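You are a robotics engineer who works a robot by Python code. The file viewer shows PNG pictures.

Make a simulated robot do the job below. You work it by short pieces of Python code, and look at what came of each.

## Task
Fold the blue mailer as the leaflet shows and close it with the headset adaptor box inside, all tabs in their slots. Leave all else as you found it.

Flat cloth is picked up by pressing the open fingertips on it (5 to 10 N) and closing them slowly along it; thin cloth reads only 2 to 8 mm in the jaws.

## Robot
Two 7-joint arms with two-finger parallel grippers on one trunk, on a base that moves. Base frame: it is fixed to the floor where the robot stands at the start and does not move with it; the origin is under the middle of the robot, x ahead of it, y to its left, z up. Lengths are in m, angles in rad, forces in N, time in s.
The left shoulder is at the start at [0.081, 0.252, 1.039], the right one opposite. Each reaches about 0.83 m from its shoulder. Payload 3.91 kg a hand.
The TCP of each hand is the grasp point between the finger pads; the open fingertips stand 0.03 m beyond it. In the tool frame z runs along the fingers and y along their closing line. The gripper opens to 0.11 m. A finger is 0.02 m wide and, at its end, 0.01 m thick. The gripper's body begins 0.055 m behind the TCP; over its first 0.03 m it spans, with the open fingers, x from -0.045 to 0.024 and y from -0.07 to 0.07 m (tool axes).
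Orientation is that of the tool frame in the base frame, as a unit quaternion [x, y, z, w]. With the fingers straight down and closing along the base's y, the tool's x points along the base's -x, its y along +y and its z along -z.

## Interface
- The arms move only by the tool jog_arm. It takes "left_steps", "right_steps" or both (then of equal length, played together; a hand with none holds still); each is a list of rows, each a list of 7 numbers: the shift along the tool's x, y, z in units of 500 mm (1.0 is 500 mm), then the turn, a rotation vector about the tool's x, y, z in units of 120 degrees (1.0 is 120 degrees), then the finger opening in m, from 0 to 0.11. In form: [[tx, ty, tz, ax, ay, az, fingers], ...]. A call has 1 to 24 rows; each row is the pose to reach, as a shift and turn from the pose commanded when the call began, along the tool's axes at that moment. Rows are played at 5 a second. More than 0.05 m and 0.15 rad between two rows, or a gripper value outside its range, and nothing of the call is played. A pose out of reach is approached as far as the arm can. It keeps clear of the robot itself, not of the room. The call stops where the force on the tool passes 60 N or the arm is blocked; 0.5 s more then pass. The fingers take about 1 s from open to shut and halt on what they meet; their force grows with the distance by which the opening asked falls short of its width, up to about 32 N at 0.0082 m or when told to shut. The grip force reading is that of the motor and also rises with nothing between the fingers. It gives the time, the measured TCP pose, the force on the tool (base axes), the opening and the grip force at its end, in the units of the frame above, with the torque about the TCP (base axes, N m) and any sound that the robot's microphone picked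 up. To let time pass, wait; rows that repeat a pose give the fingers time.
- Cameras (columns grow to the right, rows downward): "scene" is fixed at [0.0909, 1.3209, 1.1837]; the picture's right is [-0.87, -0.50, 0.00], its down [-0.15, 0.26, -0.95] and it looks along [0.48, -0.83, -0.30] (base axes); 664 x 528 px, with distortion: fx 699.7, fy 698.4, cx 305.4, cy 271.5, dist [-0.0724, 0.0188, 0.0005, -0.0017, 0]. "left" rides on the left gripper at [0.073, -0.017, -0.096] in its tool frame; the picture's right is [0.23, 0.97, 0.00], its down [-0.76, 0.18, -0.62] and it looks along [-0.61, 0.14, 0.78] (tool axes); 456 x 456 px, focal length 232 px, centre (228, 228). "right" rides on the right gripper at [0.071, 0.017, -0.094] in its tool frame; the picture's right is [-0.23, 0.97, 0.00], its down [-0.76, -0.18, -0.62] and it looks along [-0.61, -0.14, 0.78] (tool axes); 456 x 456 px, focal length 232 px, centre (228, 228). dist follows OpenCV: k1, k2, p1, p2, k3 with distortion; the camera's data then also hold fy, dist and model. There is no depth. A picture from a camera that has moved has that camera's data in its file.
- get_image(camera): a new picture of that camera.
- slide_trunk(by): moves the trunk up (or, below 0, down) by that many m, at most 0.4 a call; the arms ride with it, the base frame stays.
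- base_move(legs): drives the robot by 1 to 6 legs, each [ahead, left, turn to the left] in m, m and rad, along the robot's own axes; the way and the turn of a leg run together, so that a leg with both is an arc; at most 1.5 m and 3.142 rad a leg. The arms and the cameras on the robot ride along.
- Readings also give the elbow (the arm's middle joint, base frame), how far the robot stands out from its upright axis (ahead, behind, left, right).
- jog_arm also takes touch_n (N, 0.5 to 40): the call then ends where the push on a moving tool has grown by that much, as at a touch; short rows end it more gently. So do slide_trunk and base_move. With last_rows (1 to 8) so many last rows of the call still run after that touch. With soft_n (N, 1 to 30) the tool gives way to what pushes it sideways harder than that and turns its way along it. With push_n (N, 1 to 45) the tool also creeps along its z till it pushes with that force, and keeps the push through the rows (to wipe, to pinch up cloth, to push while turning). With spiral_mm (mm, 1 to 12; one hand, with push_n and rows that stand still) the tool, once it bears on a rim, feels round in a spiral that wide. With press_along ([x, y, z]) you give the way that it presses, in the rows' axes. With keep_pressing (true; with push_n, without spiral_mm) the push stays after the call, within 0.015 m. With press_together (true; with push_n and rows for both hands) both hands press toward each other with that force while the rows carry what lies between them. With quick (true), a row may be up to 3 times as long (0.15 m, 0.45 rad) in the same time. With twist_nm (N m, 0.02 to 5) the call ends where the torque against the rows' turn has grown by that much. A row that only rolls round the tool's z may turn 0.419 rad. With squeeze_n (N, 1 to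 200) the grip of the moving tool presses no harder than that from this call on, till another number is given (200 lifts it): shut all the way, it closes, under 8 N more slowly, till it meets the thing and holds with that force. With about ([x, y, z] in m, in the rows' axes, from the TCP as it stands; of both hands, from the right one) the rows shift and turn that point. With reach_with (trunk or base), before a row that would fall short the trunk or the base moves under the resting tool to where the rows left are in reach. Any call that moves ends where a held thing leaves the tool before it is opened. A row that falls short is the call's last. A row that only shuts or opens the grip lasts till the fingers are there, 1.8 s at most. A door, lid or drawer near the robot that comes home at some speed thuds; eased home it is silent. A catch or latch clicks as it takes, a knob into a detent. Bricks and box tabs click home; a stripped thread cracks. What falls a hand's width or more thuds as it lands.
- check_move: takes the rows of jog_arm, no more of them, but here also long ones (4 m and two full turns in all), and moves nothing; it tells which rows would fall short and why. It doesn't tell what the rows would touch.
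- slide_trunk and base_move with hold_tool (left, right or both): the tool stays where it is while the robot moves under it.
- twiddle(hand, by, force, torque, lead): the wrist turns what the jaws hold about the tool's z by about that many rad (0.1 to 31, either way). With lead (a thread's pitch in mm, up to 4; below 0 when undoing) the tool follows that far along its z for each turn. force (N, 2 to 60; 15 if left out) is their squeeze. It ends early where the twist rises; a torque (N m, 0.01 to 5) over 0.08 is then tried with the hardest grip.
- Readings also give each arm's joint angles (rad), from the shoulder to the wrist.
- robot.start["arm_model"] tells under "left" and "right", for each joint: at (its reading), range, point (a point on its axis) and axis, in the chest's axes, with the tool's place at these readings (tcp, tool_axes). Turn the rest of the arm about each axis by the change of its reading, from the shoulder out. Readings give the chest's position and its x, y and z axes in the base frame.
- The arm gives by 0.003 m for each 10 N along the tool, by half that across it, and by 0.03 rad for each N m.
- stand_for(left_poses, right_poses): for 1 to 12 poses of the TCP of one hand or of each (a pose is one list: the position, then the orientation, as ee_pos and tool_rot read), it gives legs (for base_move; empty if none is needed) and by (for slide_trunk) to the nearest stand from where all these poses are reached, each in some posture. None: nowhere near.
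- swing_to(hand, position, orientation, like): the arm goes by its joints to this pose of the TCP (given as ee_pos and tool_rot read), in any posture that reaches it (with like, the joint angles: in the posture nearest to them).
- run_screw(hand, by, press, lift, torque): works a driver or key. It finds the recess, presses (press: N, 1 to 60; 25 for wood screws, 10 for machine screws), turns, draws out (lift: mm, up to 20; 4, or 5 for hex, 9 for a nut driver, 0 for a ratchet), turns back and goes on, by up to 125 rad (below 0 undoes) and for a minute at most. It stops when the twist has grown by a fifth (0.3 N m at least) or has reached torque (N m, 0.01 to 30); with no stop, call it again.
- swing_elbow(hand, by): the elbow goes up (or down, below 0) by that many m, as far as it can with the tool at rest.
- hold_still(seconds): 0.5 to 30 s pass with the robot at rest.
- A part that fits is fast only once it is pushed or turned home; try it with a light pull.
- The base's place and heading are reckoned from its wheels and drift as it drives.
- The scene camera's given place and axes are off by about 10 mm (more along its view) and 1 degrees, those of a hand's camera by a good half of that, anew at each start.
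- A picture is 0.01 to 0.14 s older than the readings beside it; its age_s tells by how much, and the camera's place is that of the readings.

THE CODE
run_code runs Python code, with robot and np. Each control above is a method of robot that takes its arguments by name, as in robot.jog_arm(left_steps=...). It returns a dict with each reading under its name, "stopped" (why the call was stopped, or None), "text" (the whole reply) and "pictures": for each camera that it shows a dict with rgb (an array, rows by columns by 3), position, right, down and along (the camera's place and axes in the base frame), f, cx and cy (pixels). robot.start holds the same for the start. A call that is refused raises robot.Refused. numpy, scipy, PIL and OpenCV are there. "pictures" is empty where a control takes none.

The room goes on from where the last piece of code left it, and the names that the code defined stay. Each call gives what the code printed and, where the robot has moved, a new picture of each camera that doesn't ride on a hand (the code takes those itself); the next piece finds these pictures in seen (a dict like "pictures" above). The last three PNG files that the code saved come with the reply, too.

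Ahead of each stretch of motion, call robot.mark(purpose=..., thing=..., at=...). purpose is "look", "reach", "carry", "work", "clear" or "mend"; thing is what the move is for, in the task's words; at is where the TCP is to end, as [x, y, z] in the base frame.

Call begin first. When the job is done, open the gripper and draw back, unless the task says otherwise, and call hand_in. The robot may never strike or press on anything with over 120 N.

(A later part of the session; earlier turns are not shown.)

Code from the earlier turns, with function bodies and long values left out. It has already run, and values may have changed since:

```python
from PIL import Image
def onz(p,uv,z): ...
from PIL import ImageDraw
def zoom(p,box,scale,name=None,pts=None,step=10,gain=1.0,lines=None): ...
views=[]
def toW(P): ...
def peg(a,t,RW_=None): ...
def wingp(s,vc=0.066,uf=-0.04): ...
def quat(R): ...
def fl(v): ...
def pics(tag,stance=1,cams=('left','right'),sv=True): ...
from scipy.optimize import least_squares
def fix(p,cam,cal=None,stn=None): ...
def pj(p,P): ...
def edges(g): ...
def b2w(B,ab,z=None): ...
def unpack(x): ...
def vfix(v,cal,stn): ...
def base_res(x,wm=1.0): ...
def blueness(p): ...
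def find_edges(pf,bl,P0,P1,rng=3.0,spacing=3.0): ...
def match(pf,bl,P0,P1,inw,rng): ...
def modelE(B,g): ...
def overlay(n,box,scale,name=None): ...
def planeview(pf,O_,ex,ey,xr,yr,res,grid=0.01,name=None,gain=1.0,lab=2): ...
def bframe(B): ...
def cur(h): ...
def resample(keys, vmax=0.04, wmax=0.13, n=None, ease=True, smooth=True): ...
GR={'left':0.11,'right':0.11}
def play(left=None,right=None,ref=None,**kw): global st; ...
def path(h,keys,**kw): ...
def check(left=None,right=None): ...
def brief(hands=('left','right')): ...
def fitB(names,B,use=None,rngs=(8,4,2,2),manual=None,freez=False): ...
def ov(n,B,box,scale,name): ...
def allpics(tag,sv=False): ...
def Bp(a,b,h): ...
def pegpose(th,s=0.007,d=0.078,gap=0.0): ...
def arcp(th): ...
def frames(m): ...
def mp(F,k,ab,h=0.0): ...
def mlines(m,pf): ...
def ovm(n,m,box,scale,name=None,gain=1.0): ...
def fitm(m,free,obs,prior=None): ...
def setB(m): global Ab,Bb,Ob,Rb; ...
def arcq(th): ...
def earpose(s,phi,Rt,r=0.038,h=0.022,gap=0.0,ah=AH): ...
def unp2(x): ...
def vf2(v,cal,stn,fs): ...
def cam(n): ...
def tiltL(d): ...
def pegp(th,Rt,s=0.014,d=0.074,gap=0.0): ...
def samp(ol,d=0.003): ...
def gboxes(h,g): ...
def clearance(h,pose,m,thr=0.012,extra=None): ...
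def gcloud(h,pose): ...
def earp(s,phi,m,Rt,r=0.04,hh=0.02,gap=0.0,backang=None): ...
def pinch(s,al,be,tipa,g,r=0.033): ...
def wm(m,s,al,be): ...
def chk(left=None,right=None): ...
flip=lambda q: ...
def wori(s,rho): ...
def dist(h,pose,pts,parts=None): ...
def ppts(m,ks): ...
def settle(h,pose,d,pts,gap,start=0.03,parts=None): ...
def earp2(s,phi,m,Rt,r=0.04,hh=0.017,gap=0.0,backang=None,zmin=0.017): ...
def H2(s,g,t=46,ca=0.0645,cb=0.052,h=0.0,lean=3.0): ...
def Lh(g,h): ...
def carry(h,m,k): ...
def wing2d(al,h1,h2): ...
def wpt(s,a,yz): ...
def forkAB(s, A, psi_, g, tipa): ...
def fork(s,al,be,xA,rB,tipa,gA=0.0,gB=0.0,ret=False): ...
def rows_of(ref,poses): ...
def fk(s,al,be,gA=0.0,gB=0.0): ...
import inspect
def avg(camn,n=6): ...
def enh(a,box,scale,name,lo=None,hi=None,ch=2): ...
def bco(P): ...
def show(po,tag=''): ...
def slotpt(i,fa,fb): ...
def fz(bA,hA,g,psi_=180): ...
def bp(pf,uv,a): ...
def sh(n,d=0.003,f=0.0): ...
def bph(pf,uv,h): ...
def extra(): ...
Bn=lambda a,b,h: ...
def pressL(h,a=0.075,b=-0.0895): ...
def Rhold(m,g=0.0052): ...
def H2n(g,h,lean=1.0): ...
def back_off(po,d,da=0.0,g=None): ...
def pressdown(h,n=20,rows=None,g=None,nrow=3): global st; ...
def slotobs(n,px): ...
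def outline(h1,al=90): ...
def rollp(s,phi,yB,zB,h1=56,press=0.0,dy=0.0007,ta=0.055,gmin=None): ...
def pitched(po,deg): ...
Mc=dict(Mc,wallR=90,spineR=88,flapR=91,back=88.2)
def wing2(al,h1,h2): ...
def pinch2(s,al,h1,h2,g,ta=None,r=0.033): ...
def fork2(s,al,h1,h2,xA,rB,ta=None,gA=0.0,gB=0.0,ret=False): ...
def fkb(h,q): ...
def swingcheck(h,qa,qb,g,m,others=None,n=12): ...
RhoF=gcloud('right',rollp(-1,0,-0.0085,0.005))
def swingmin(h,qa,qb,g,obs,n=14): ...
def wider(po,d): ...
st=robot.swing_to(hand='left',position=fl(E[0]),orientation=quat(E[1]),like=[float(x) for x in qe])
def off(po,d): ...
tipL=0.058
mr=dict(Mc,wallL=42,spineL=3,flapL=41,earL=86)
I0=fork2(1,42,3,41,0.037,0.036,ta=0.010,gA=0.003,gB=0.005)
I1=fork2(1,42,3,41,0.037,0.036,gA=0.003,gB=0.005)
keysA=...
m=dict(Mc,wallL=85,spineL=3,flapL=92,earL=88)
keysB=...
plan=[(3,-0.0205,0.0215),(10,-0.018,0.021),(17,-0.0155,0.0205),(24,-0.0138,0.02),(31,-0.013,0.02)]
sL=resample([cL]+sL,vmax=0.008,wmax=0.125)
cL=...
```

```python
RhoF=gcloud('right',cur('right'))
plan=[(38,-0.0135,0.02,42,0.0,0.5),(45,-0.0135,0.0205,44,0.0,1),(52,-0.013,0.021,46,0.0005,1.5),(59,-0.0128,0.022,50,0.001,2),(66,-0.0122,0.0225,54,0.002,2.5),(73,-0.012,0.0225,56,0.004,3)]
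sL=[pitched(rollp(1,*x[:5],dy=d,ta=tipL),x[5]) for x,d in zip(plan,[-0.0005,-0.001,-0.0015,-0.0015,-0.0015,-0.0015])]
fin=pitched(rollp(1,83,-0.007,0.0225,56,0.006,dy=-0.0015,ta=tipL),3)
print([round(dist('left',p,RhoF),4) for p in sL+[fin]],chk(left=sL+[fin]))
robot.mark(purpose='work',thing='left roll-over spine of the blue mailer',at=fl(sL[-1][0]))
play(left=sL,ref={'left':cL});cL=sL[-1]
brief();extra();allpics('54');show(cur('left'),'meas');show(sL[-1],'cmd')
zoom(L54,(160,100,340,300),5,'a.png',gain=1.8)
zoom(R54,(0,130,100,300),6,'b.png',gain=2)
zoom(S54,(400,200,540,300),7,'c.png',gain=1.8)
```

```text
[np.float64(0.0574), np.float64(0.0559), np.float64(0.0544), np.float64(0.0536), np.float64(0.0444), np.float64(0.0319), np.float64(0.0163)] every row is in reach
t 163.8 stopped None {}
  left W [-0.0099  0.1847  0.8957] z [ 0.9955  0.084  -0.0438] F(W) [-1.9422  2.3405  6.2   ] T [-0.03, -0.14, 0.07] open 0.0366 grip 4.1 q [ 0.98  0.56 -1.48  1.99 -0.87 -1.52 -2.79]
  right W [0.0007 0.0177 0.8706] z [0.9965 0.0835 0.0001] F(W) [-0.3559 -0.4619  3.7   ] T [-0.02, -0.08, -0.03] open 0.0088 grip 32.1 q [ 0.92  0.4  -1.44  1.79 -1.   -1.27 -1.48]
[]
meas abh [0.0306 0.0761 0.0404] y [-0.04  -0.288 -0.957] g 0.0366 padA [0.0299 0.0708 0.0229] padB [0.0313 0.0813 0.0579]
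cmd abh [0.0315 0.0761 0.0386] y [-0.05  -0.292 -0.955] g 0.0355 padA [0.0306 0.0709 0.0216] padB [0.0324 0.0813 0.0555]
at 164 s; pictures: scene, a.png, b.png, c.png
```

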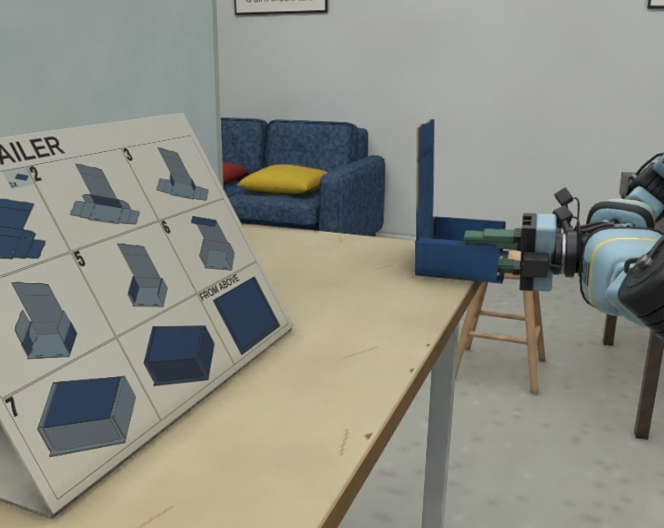

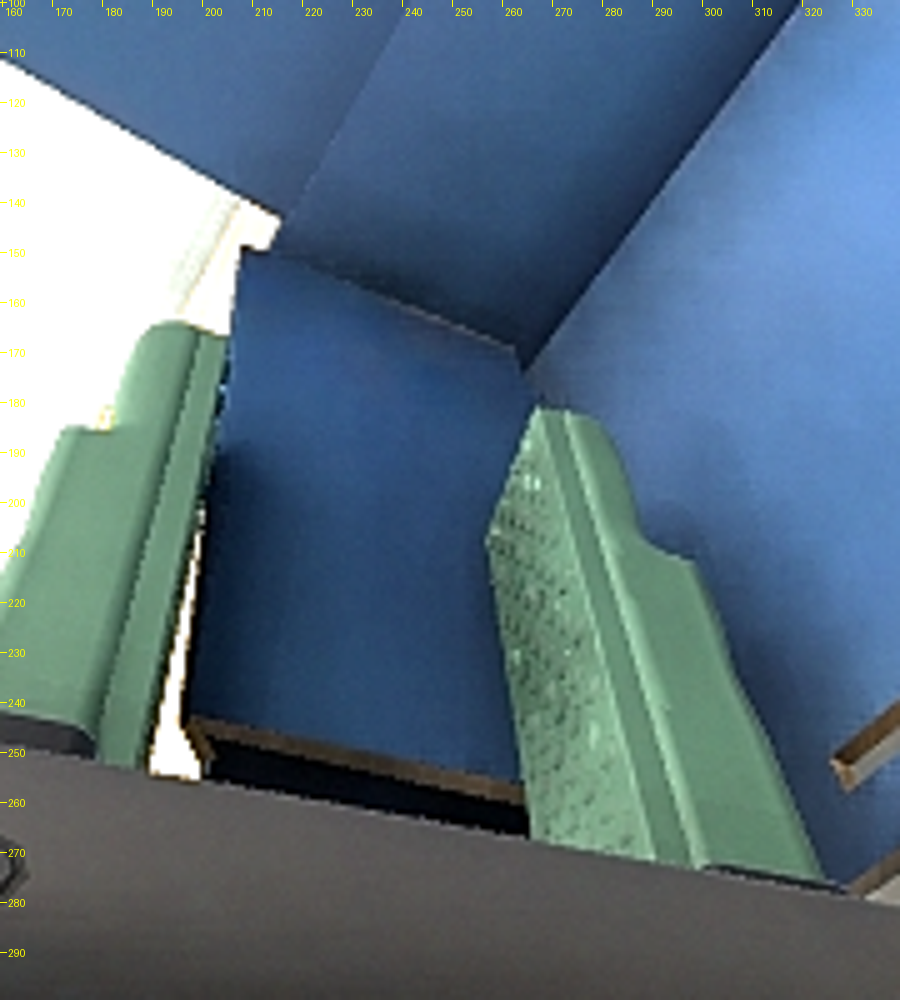

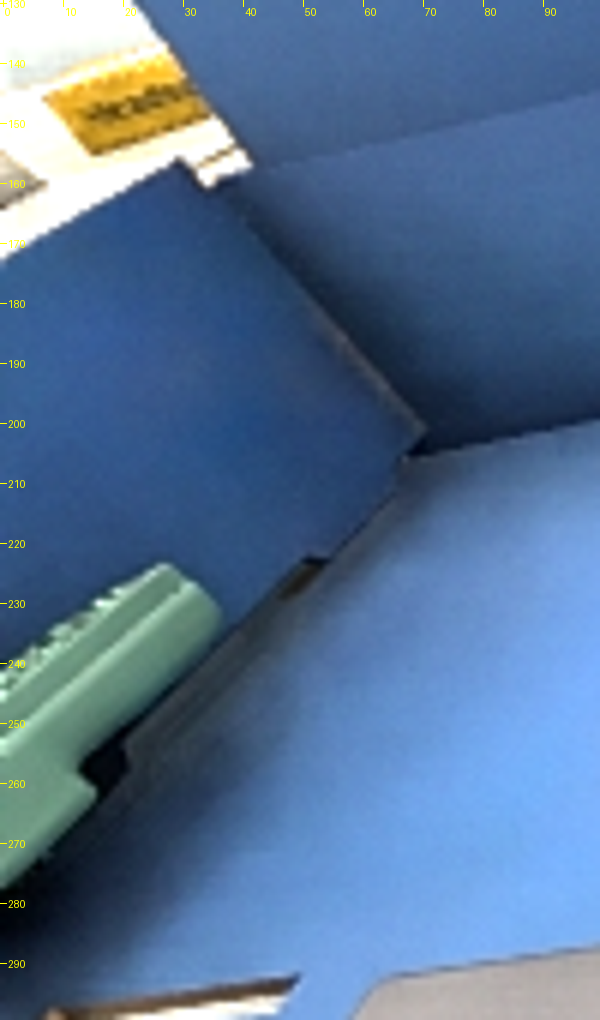

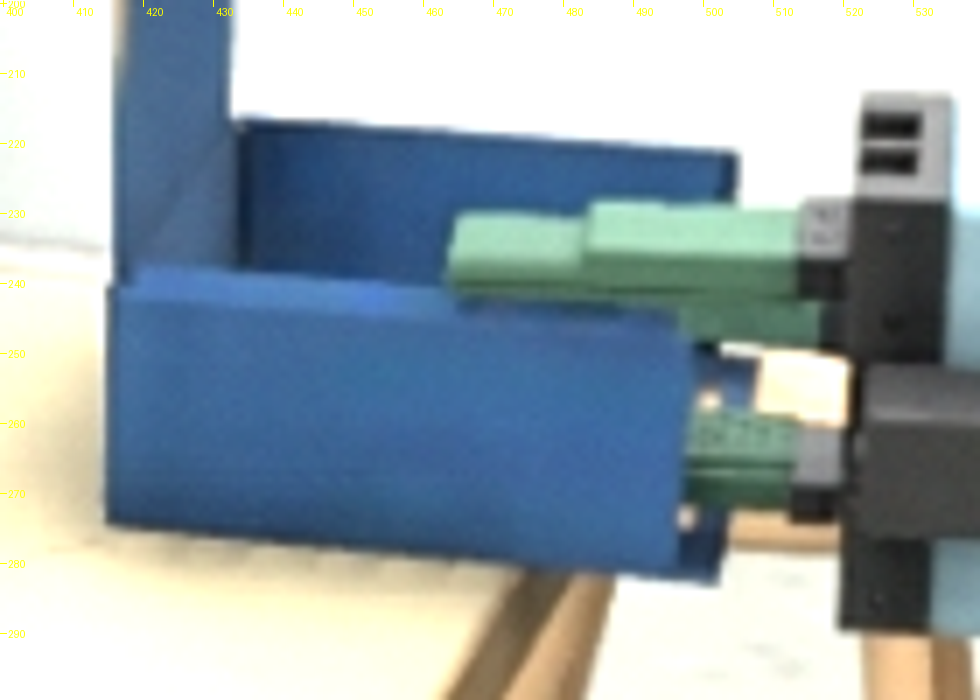

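```python
plan=[(74,-0.0112,0.0065),(75.5,-0.0102,0.008),(77.5,-0.009,0.009),(79.5,-0.008,0.0098),(81.5,-0.0072,0.0108),(82.5,-0.007,0.012),(83,-0.007,0.013),(83,-0.007,0.014)]
sq=[pitched(rollp(1,ph,yB,0.0225,56,pr,dy=-0.0015,ta=tipL),3) for ph,yB,pr in plan]
gk=GR['left'];sq=[(p-R[:,1]*(g-gk)/2,R,gk) for p,R,g in sq]
robot.mark(purpose='work',thing='left roll-over tabs, pressed into their slots',at=fl(sq[4][0]))
play(left=sq,ref={'left':cL});cL=sq[-1]
brief();extra();allpics('55');show(cur('left'),'meas');show(sq[-1],'cmd')
zoom(L55,(160,100,340,300),5,'a.png',gain=1.8)
zoom(R55,(0,130,100,300),6,'b.png',gain=2)
zoom(S55,(400,200,540,300),7,'c.png',gain=1.8)
```

```text
t 165.7 stopped None {'heard': 'click, click'}
  left W [-0.0092  0.1868  0.8893] z [ 0.9964  0.0801 -0.026 ] F(W) [-3.0493 -0.2487 16.1   ] T [0.23, -0.53, 0.05] open 0.0381 grip 8.3 q [ 1.    0.56 -1.52  1.96 -0.88 -1.53 -2.92]
  right W [0.0004 0.0177 0.8706] z [0.9966 0.0821 0.    ] F(W) [2.0329 0.1658 2.4   ] T [0.01, -0.01, -0.08] open 0.0088 grip 32.2 q [ 0.92  0.4  -1.44  1.79 -1.   -1.27 -1.48]
['heard: click, click']
meas abh [0.0314 0.0781 0.034 ] y [-0.026 -0.111 -0.994] g 0.0381 padA [0.0309 0.076  0.0151] padB [0.0319 0.0802 0.0529]
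cmd abh [0.0315 0.0777 0.0271] y [-0.052 -0.122 -0.991] g 0.0355 padA [0.0306 0.0755 0.0095] padB [0.0324 0.0798 0.0447]
at 166 s; pictures: scene, a.png, b.png, c.png
```

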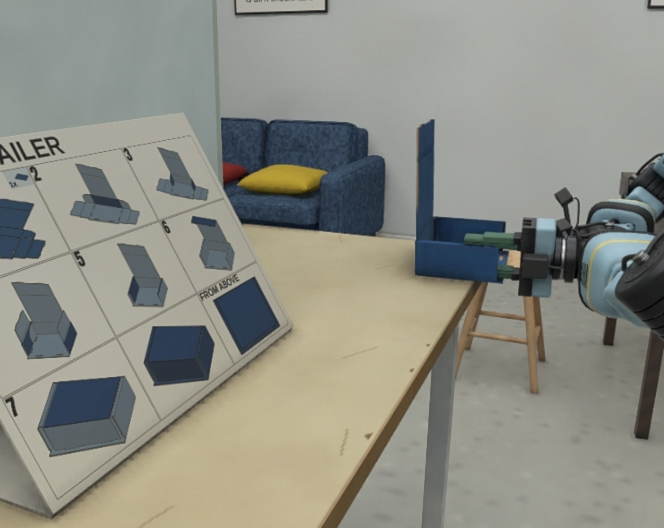

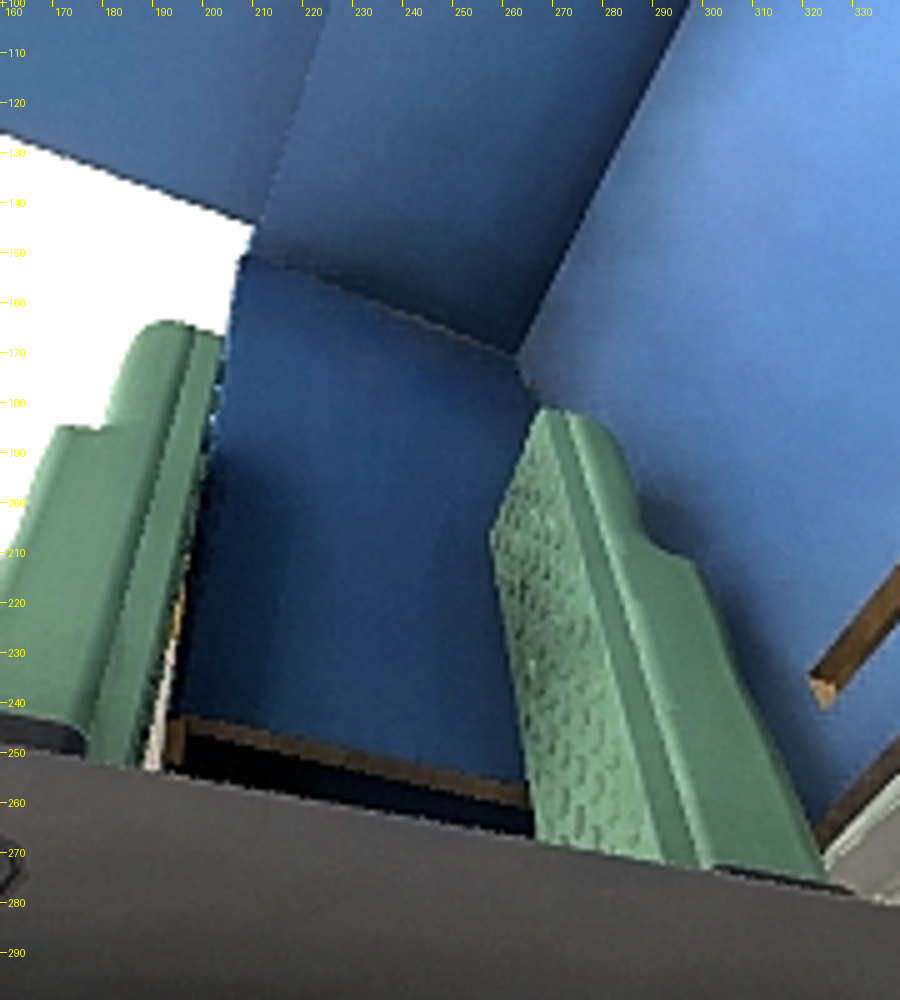

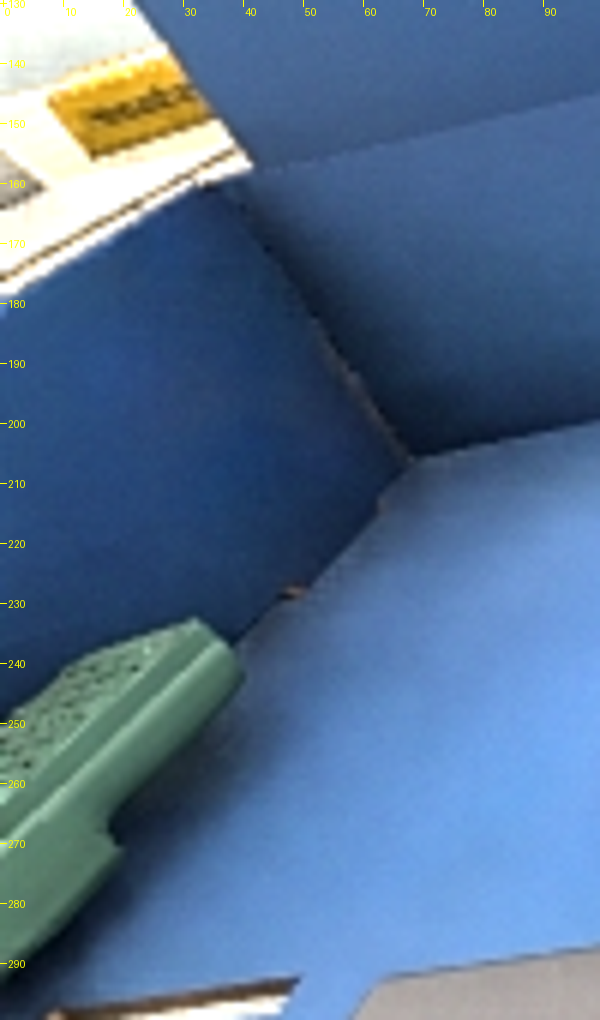

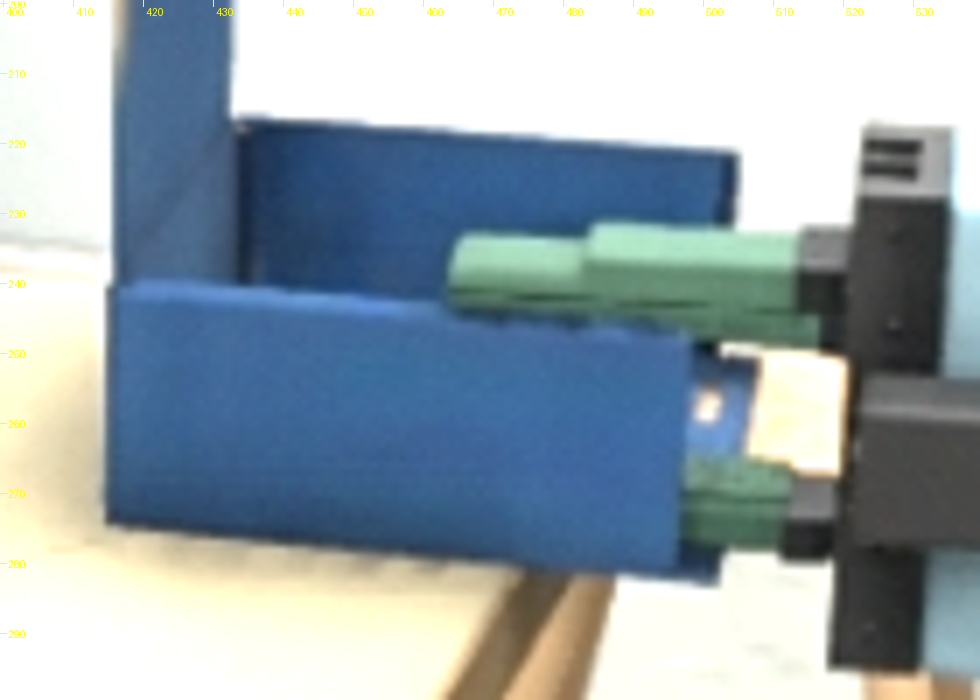

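```python
Mc=dict(Mc,wallL=90,spineL=86,flapL=93,earL=90)
P0=np.array([0.76,0.71,0.865]);ims=[]
for v in views:
    pf=cam(v['name']);d=(P0-pf['position'])@pf['along']
    if d<0.1 or v['cam']=='scene': continue
    uv=pj(pf,P0)[0]
    if 0<uv[0]<456 and 0<uv[1]<300:
        a=pf['rgb'][max(0,int(uv[1])-30):int(uv[1])+30,max(0,int(uv[0])-30):int(uv[0])+30].astype(int)
        ny=int(((a[...,0]>a[...,2]+70)&(a[...,1]>a[...,2]+45)&(a[...,2]<70)).sum())
        if ny>15: print(v['name'],np.round(uv),round(d,2),ny,np.round(pf['position'],2),v['stance'])
zoom(L50,(100,130,220,250),8,'a.png',gain=1.0)
```

```text
R2 [402. 245.] 0.67 156 [0.24 0.26 1.36] 1
L3 [372. 235.] 0.54 176 [0.34 0.26 1.02] 1
R3 [246. 214.] 0.85 131 [ 0.44 -0.07  1.  ] 1
L4 [393. 280.] 0.46 502 [0.4  0.26 0.92] 1
R4 [246. 215.] 0.85 170 [ 0.44 -0.07  1.  ] 1
L5 [392. 284.] 0.59 244 [0.29 0.14 0.92] 1
R5 [246. 215.] 0.85 113 [ 0.44 -0.07  1.  ] 1
L6 [428. 288.] 0.55 443 [0.29 0.14 0.92] 1
R6 [246. 215.] 0.85 148 [ 0.44 -0.07  1.  ] 1
L7 [453. 291.] 0.52 271 [0.29 0.14 0.92] 1
R7 [246. 215.] 0.85 139 [ 0.44 -0.07  1.  ] 1
L8 [455. 292.] 0.52 235 [0.29 0.14 0.92] 1
R8 [250. 250.] 0.79 31 [ 0.54 -0.06  0.9 ] 1
L9 [455. 288.] 0.52 239 [0.29 0.13 0.92] 1
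R13 [160. 236.] 0.8 184 [ 0.55 -0.1   0.9 ] 1
R14 [161. 224.] 0.84 130 [ 0.55 -0.13  0.94] 1
R16 [153. 244.] 0.78 210 [ 0.45 -0.05  0.93] 1
R18 [188. 235.] 0.84 103 [ 0.53 -0.11  0.89] 1
R19 [163. 233.] 0.78 95 [ 0.47 -0.05  0.91] 1
R20 [166. 232.] 0.78 82 [ 0.47 -0.04  0.91] 1
R21 [171. 232.] 0.84 145 [ 0.47 -0.11  0.91] 1
R37 [ 24. 144.] 0.56 293 [0.29 0.09 0.95] 1
R38 [ 21. 140.] 0.56 241 [0.29 0.09 0.95] 1
R46 [ 32. 142.] 0.57 179 [0.3  0.09 0.95] 1
R47 [ 32. 142.] 0.57 172 [0.3  0.09 0.95] 1
R48 [ 32. 142.] 0.57 196 [0.3  0.09 0.95] 1
L49 [86. 81.] 0.5 622 [0.24 0.31 1.01] 1
R49 [ 32. 142.] 0.57 136 [0.3  0.09 0.95] 1
L50 [170. 188.] 0.66 255 [0.25 0.25 0.96] 1
R50 [ 32. 142.] 0.57 113 [0.29 0.09 0.95] 1
R51 [ 33. 142.] 0.57 186 [0.3  0.09 0.95] 1
R52 [ 32. 142.] 0.57 209 [0.3  0.09 0.95] 1
L53 [109. 144.] 0.57 394 [0.27 0.27 0.96] 1
R53 [ 34. 143.] 0.58 162 [0.29 0.09 0.95] 1
R54 [ 31. 143.] 0.57 164 [0.3  0.09 0.95] 1
R55 [ 31. 143.] 0.57 159 [0.3  0.09 0.95] 1
at 166 s; pictures: a.png
```

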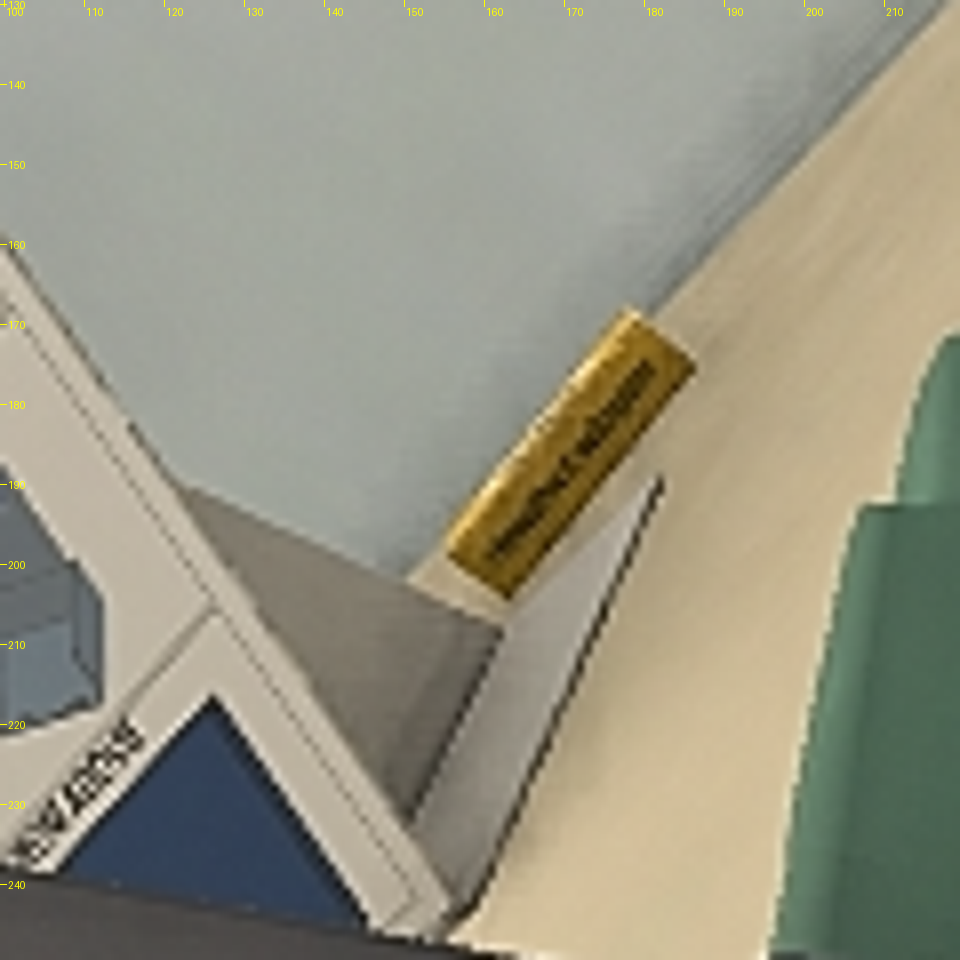

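```python
names=['R2','L3','L4','L49','L53','R4','R13','R16','L50']
ims=[]
for n in names:
    pf=cam(n);uv=pj(pf,P0)[0].astype(int);x0=int(np.clip(uv[0]-40,0,456-80));y0=uv[1]-32
    im=zoom(pf,(x0,y0,x0+80,y0+64),6);ImageDraw.Draw(im).text((400,360),n,fill=(255,0,0));ims.append(im)
for k,nm in enumerate(['a.png','b.png']):
    sub=ims[k*4:k*4+4] if k==0 else ims[4:8]
    T=Image.new('RGB',(960,768))
    for i,im in enumerate(sub): T.paste(im,((i%2)*480,(i//2)*384))
    T.save(nm)
zoom(cam('R2'),(250,120,456,330),4.5,'c.png',step=20)
```

```text
at 166 s; pictures: a.png, b.png, c.png
```

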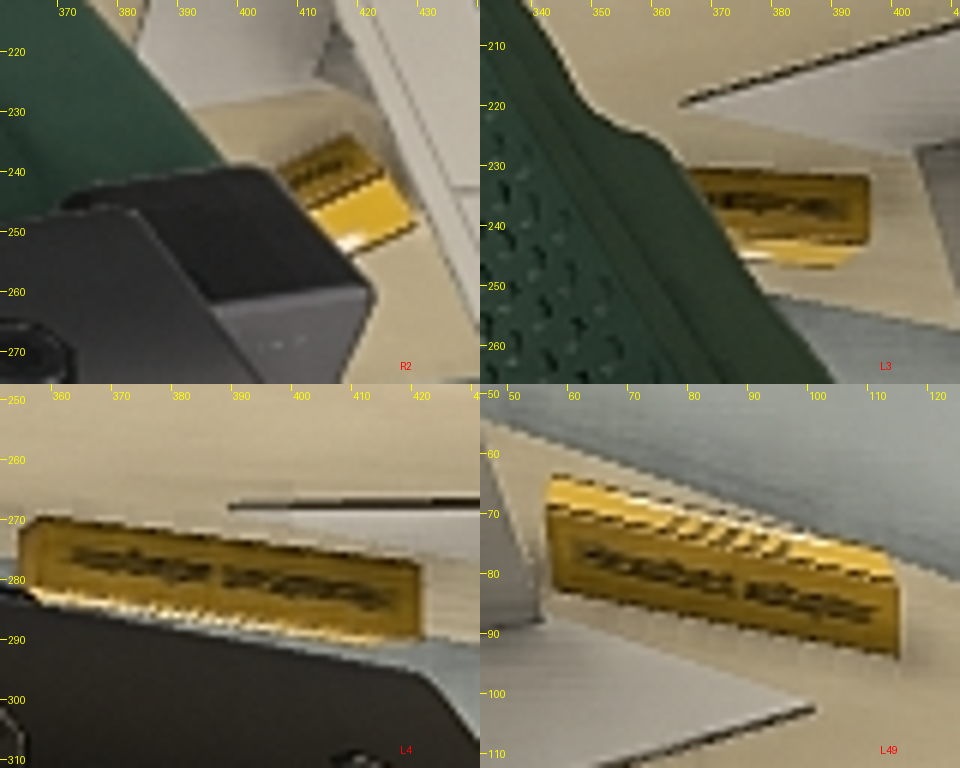

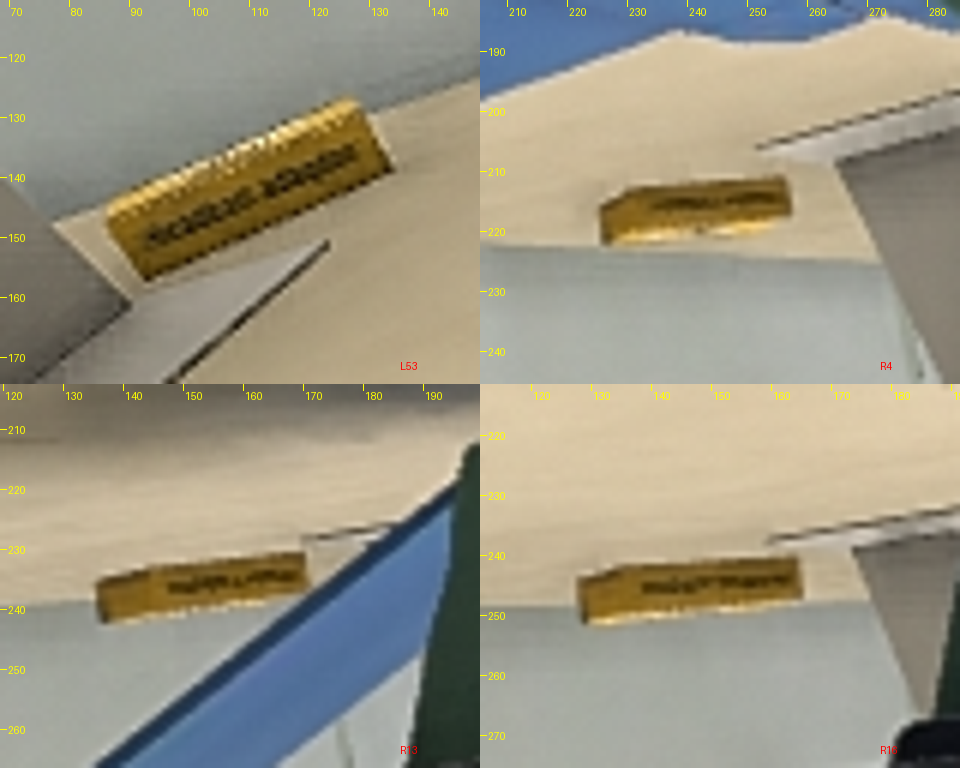

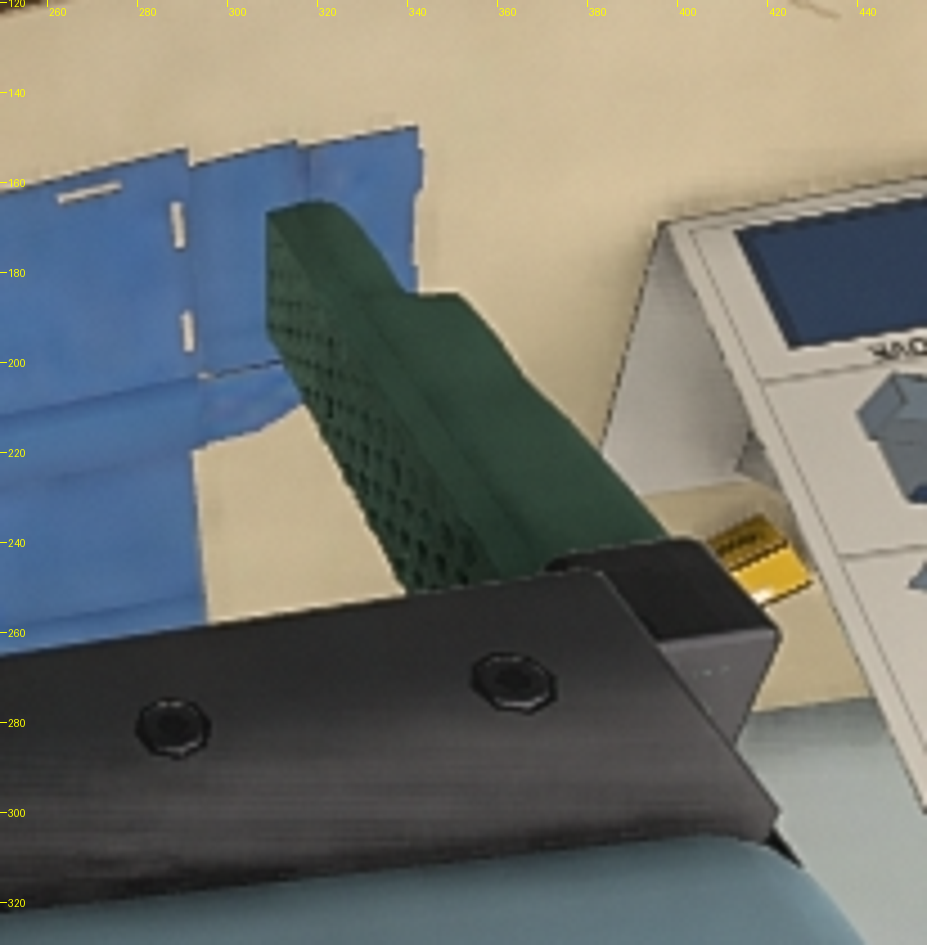

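```python
IO={'L49':dict(FBL=(57.3,82.7),FBR=(114,93.7),FTL=(56.3,69),FTR=(114,81),BTL=(57,63.3),BTR=(112,75.5)),
'L53':dict(FBL=(92.5,157),FBR=(133.8,138.7),FTL=(86,146.8),FTR=(128.5,129),BTL=(86.7,143.7),BTR=(126.5,126.3)),
'L50':dict(FBL=(163,204.5),FBR=(186.5,175.5),FTL=(155.3,198.5),FTR=(179.3,168.7)),
'R2':dict(FBL=(418.7,233.5),FTL=(424.5,240),BTL=(430,249)),
'L3':dict(FBL=(396.3,231.5),FTL=(396.3,242.8),BTL=(390.5,246.7)),
'L4':dict(FBL=(421.3,277.3),FTL=(421.8,289.7),FBR=(356.3,269.3),BBR=(353,272)),
'R4':dict(FBL=(256,210.7),FTL=(257.3,217.3),FBR=(231,212.5),BBR=(225.3,215.3),BTR=(225.7,222)),
'R16':dict(FBL=(164.3,240),FTL=(165.2,247),FBR=(134.5,241.3),BBR=(127.5,243.7),BTR=(128.5,251.3)),
'R13':dict(FBL=(170,230.5),FBR=(143,233),BBR=(135.3,235),BTR=(136.3,242.3))}
def icorner(x,k):
    c,s=np.cos(x[2]),np.sin(x[2]);d=(-1 if k[0]=='F' else 1)*x[4]/2;l=(1 if k[2]=='L' else -1)*x[3]/2
    return np.array([x[0]+c*d-s*l,x[1]+s*d+c*l,0.853+(x[5] if k[1]=='T' else 0)])
PF={n:cam(n) for n in IO};NM=list(IO)
def ires(x):
    r=[]
    for i,n in enumerate(NM):
        o=x[6+2*i:8+2*i]
        for k,uv in IO[n].items(): r+=list(pj(PF[n],icorner(x,k))[0]+o-np.array(uv))
        r+=list(o*0.25)
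    return np.array(r)
so=least_squares(ires,[0.78,0.71,0,0.1,0.05,0.025]+[0]*18,loss='soft_l1');XI=so.x[:6];print(np.round(so.x,3),np.abs(ires(so.x)).mean());print('W',toW(np.r_[XI[:2],0]))
def trif(obs):
    s=least_squares(lambda P:np.concatenate([pj(cam(n),P)[0]-np.array(uv) for n,uv in obs]),[0.7,0.62,0.86],loss='soft_l1');return s.x,np.round(s.fun,1)
print('plate back right',trif([('L49',(100.5,102.3)),('L53',(123.3,150.5)),('L50',(182,189)),('L3',(364.5,220)),('L4',(389,267.7)),('R4',(251.3,206)),('R16',(159,237.7)),('R13',(169.5,228.3))]))
print('strut foot',trif([('L49',(55.5,88)),('L53',(90.3,161.3)),('L50',(162.3,208.5)),('L3',(403.7,226.7)),('R4',(264.5,208.3)),('R16',(173.3,239))]))
for k in['FBL','FBR','BBL','BBR']: print(k,icorner(XI,k))
ims=[zoom(cam(n),(0,0,456,330),1.4,step=40) for n in['L49','L53','R4','R16','R55','L3']]
Wd,Hh=ims[0].size;T=Image.new('RGB',(Wd*3,Hh*2))
for i,im in enumerate(ims): T.paste(im,((i%3)*Wd,(i//3)*Hh))
T.save('a.png')
```

```text
[ 0.782  0.721  0.666  0.108  0.05   0.025 -1.958  0.384 -0.795  0.086 -0.285  0.277  1.793  1.031 -1.03   0.249 -2.078 -0.521 -0.758  0.11  -0.938  0.038
 -0.922 -0.785] 0.23180702874133347
W [0.4495 0.5583 0.    ]
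plate back right (array([0.7104, 0.6408, 0.8525]), array([ 1.1, -1.2,  0.2,  0.2,  0.2, -0.4,  1.2, -0.8,  0.6,  0.1, -0.4, -0.1, -0.2, -0.6, -0.3,  0.8]))
strut foot (array([0.6923, 0.7235, 0.854 ]), array([ 0.6, -1.2,  0.3,  0. ,  0.3, -0.3,  1.8,  0.1, -0.2, -0.5, -0.1, -0.9]))
FBL [0.7292 0.7474 0.853 ]
FBR [0.7959 0.6626 0.853 ]
BBL [0.7688 0.7786 0.853 ]
BBR [0.8355 0.6937 0.853 ]
at 166 s; pictures: a.png
```

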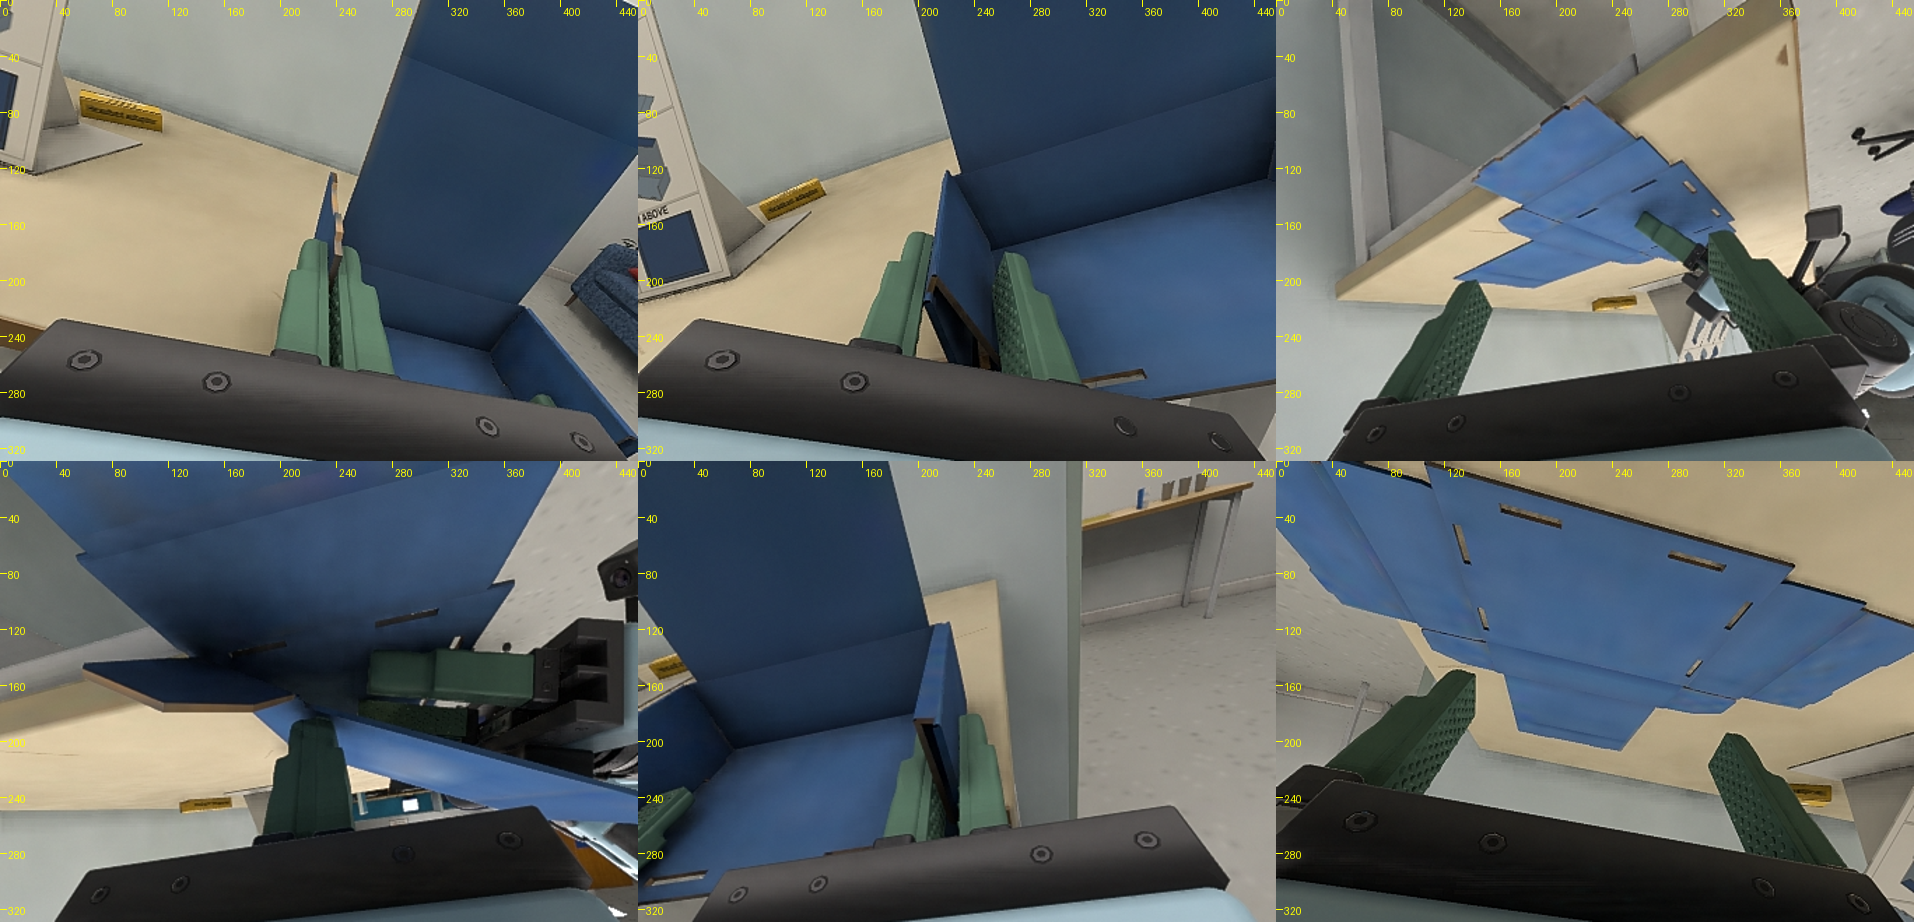

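```python
print(robot.start['text'][:1500])
for v in views:
    if v['cam']=='scene': continue
    pf=cam(v['name']);s=v['s'];bx=s.get('robot x, y, heading',None)
    if bx is None: continue
    pts=np.array([[bx[0]+r*np.cos(bx[2]+a),bx[1]+r*np.sin(bx[2]+a),z] for r,z in[(0.28,0.15),(0.12,0.6)] for a in(-0.7,0,0.7)])
    d=(pts-pf['position'])@pf['along'];uv=pj(pf,pts);ok=(d>0.05)&(uv[:,0]>0)&(uv[:,0]<456)&(uv[:,1]>0)&(uv[:,1]<250)
    if ok.any(): print(v['name'],ok.astype(int),end='; ')
```

```text
time_s: 0.0
left_ee_pos: [0.3218, 0.4736, 1.0348]
left_tool_rot: [0.0, 1.0, 0.0, 0.0]
left_wrist_force: [0.2, 0.6, -1.1]
left_ft_torque: [0.02, -0.05, -0.02]
left_opening: 0.11
left_finger_force: 0.1
left_joint angles: [1.201, 1.976, -0.241, 2.082, 2.065, -1.747, 0.382]
left_elbow: [0.0336, 0.5615, 1.1583]
right_ee_pos: [0.4239, 0.0832, 1.0987]
right_tool_rot: [0.0, 1.0, 0.0, 0.0]
right_wrist_force: [0.3, 0.1, 0.7]
right_ft_torque: [-0.02, -0.03, -0.02]
right_opening: 0.11
right_finger_force: 0.0
right_joint angles: [2.492, -0.091, -1.178, 1.33, -1.307, 1.984, -1.597]
right_elbow: [0.3894, -0.194, 1.1606]
trunk travel left (down, up): [-0.3, 0.214]
robot x, y, heading: [0.0015, 0.0015, 0.003]
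stands out: [0.478, 0.316, 0.636, 0.312]
chest position: [0.0636, -0.0003, 1.0501]
chest axes: [[0.8328, 0.0, -0.5536], [0.0, 1.0, 0.0], [0.5536, 0.0, 0.8328]]
L0 [0 1 1 0 0 0]; R0 [1 1 0 0 0 0]; L1 [0 1 1 0 0 0]; R1 [1 1 0 0 0 0]; L2 [0 1 1 0 0 0]; R2 [1 1 0 0 0 0]; L37 [1 0 0 0 0 0]; L38 [1 0 0 0 0 0];
at 166 s; pictures: none, as the robot has not moved
```

```python
ims=[]
for n in['L0','R0','L2','R2']:
    pf=cam(n);s=[v for v in views if v['name']==n][-1]['s'];bx=s['robot x, y, heading']
    lines=[]
    for r,z in[(0.28,0.0),(0.28,0.25)]:
        P=np.array([[bx[0]+r*np.cos(a),bx[1]+r*np.sin(a),z] for a in np.linspace(-1.6,1.6,17)]);uv=pj(pf,P);lines+=[uv[i:i+2] for i in range(16)]
    ims.append(zoom(pf,(0,0,456,280),1.9,step=40,lines=lines))
Wd,Hh=ims[0].size;T=Image.new('RGB',(Wd*2,Hh*2))
for i,im in enumerate(ims): T.paste(im,((i%2)*Wd,(i//2)*Hh))
T.save('a.png')
```

```text
at 166 s; pictures: a.png
```

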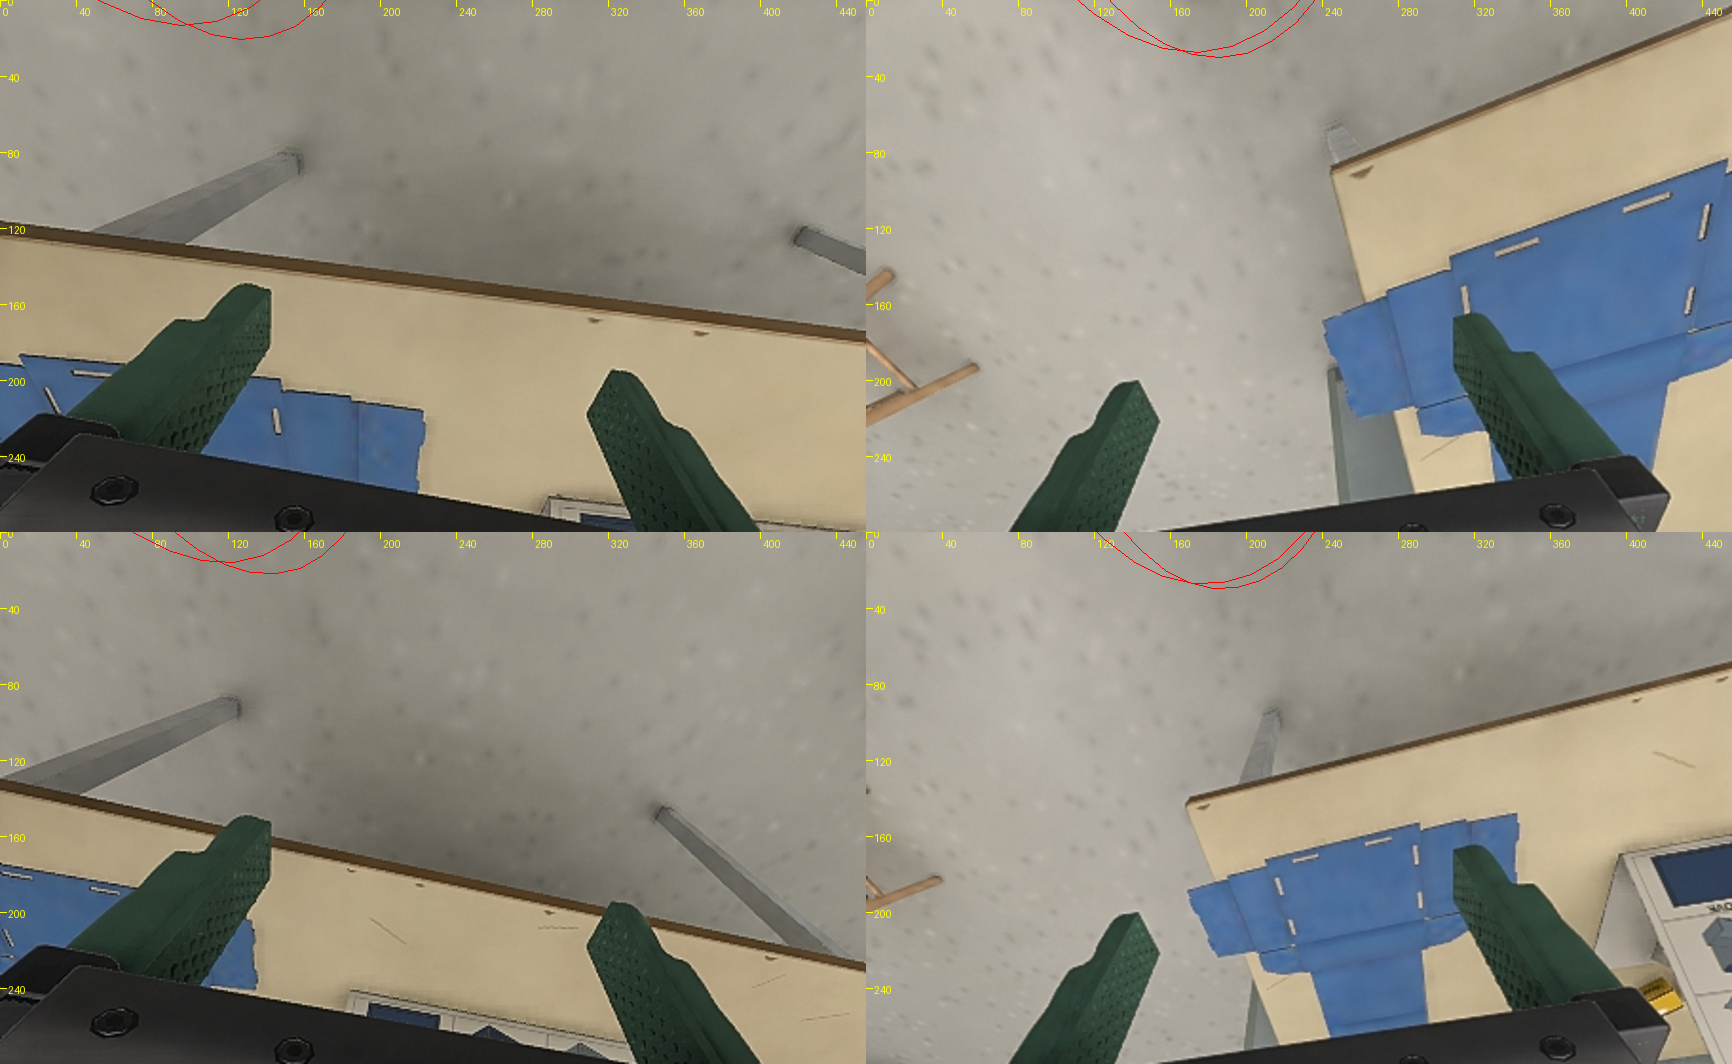

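```python
for n in['R0','R2','L0']:
    pf=cam(n)
    for z in(0,0.25,0.5,0.8):
        pts=np.array([onz(pf,(u,1),z) if len(inspect.signature(onz).parameters)==3 else onz(pf,u,1,z) for u in range(0,456,8)]).reshape(-1,3);i=np.argmin(np.abs(pts[:,1]));print(n,z,np.round(pts[i],2),end=' | ')
    print()
zoom(S55,(0,80,330,528),2.3,'a.png',step=20)
zoom(cam('R4'),(230,170,330,290),8,'b.png')
zoom(cam('R16'),(140,200,240,300),9,'c.png')
```

```text
R0 0 [ 0.2 -0.   0. ] | R0 0.25 [ 0.23 -0.01  0.25] | R0 0.5 [0.25 0.01 0.5 ] | R0 0.8 [ 0.28 -0.    0.8 ] | 
R2 0 [ 0.09 -0.01  0.  ] | R2 0.25 [ 0.11 -0.01  0.25] | R2 0.5 [0.13 0.01 0.5 ] | R2 0.8 [0.16 0.   0.8 ] | 
L0 0 [0.23 0.01 0.  ] | L0 0.25 [ 0.26 -0.    0.25] | L0 0.5 [0.29 0.   0.5 ] | L0 0.8 [0.28 0.21 0.8 ] |
at 166 s; pictures: a.png, b.png, c.png
```

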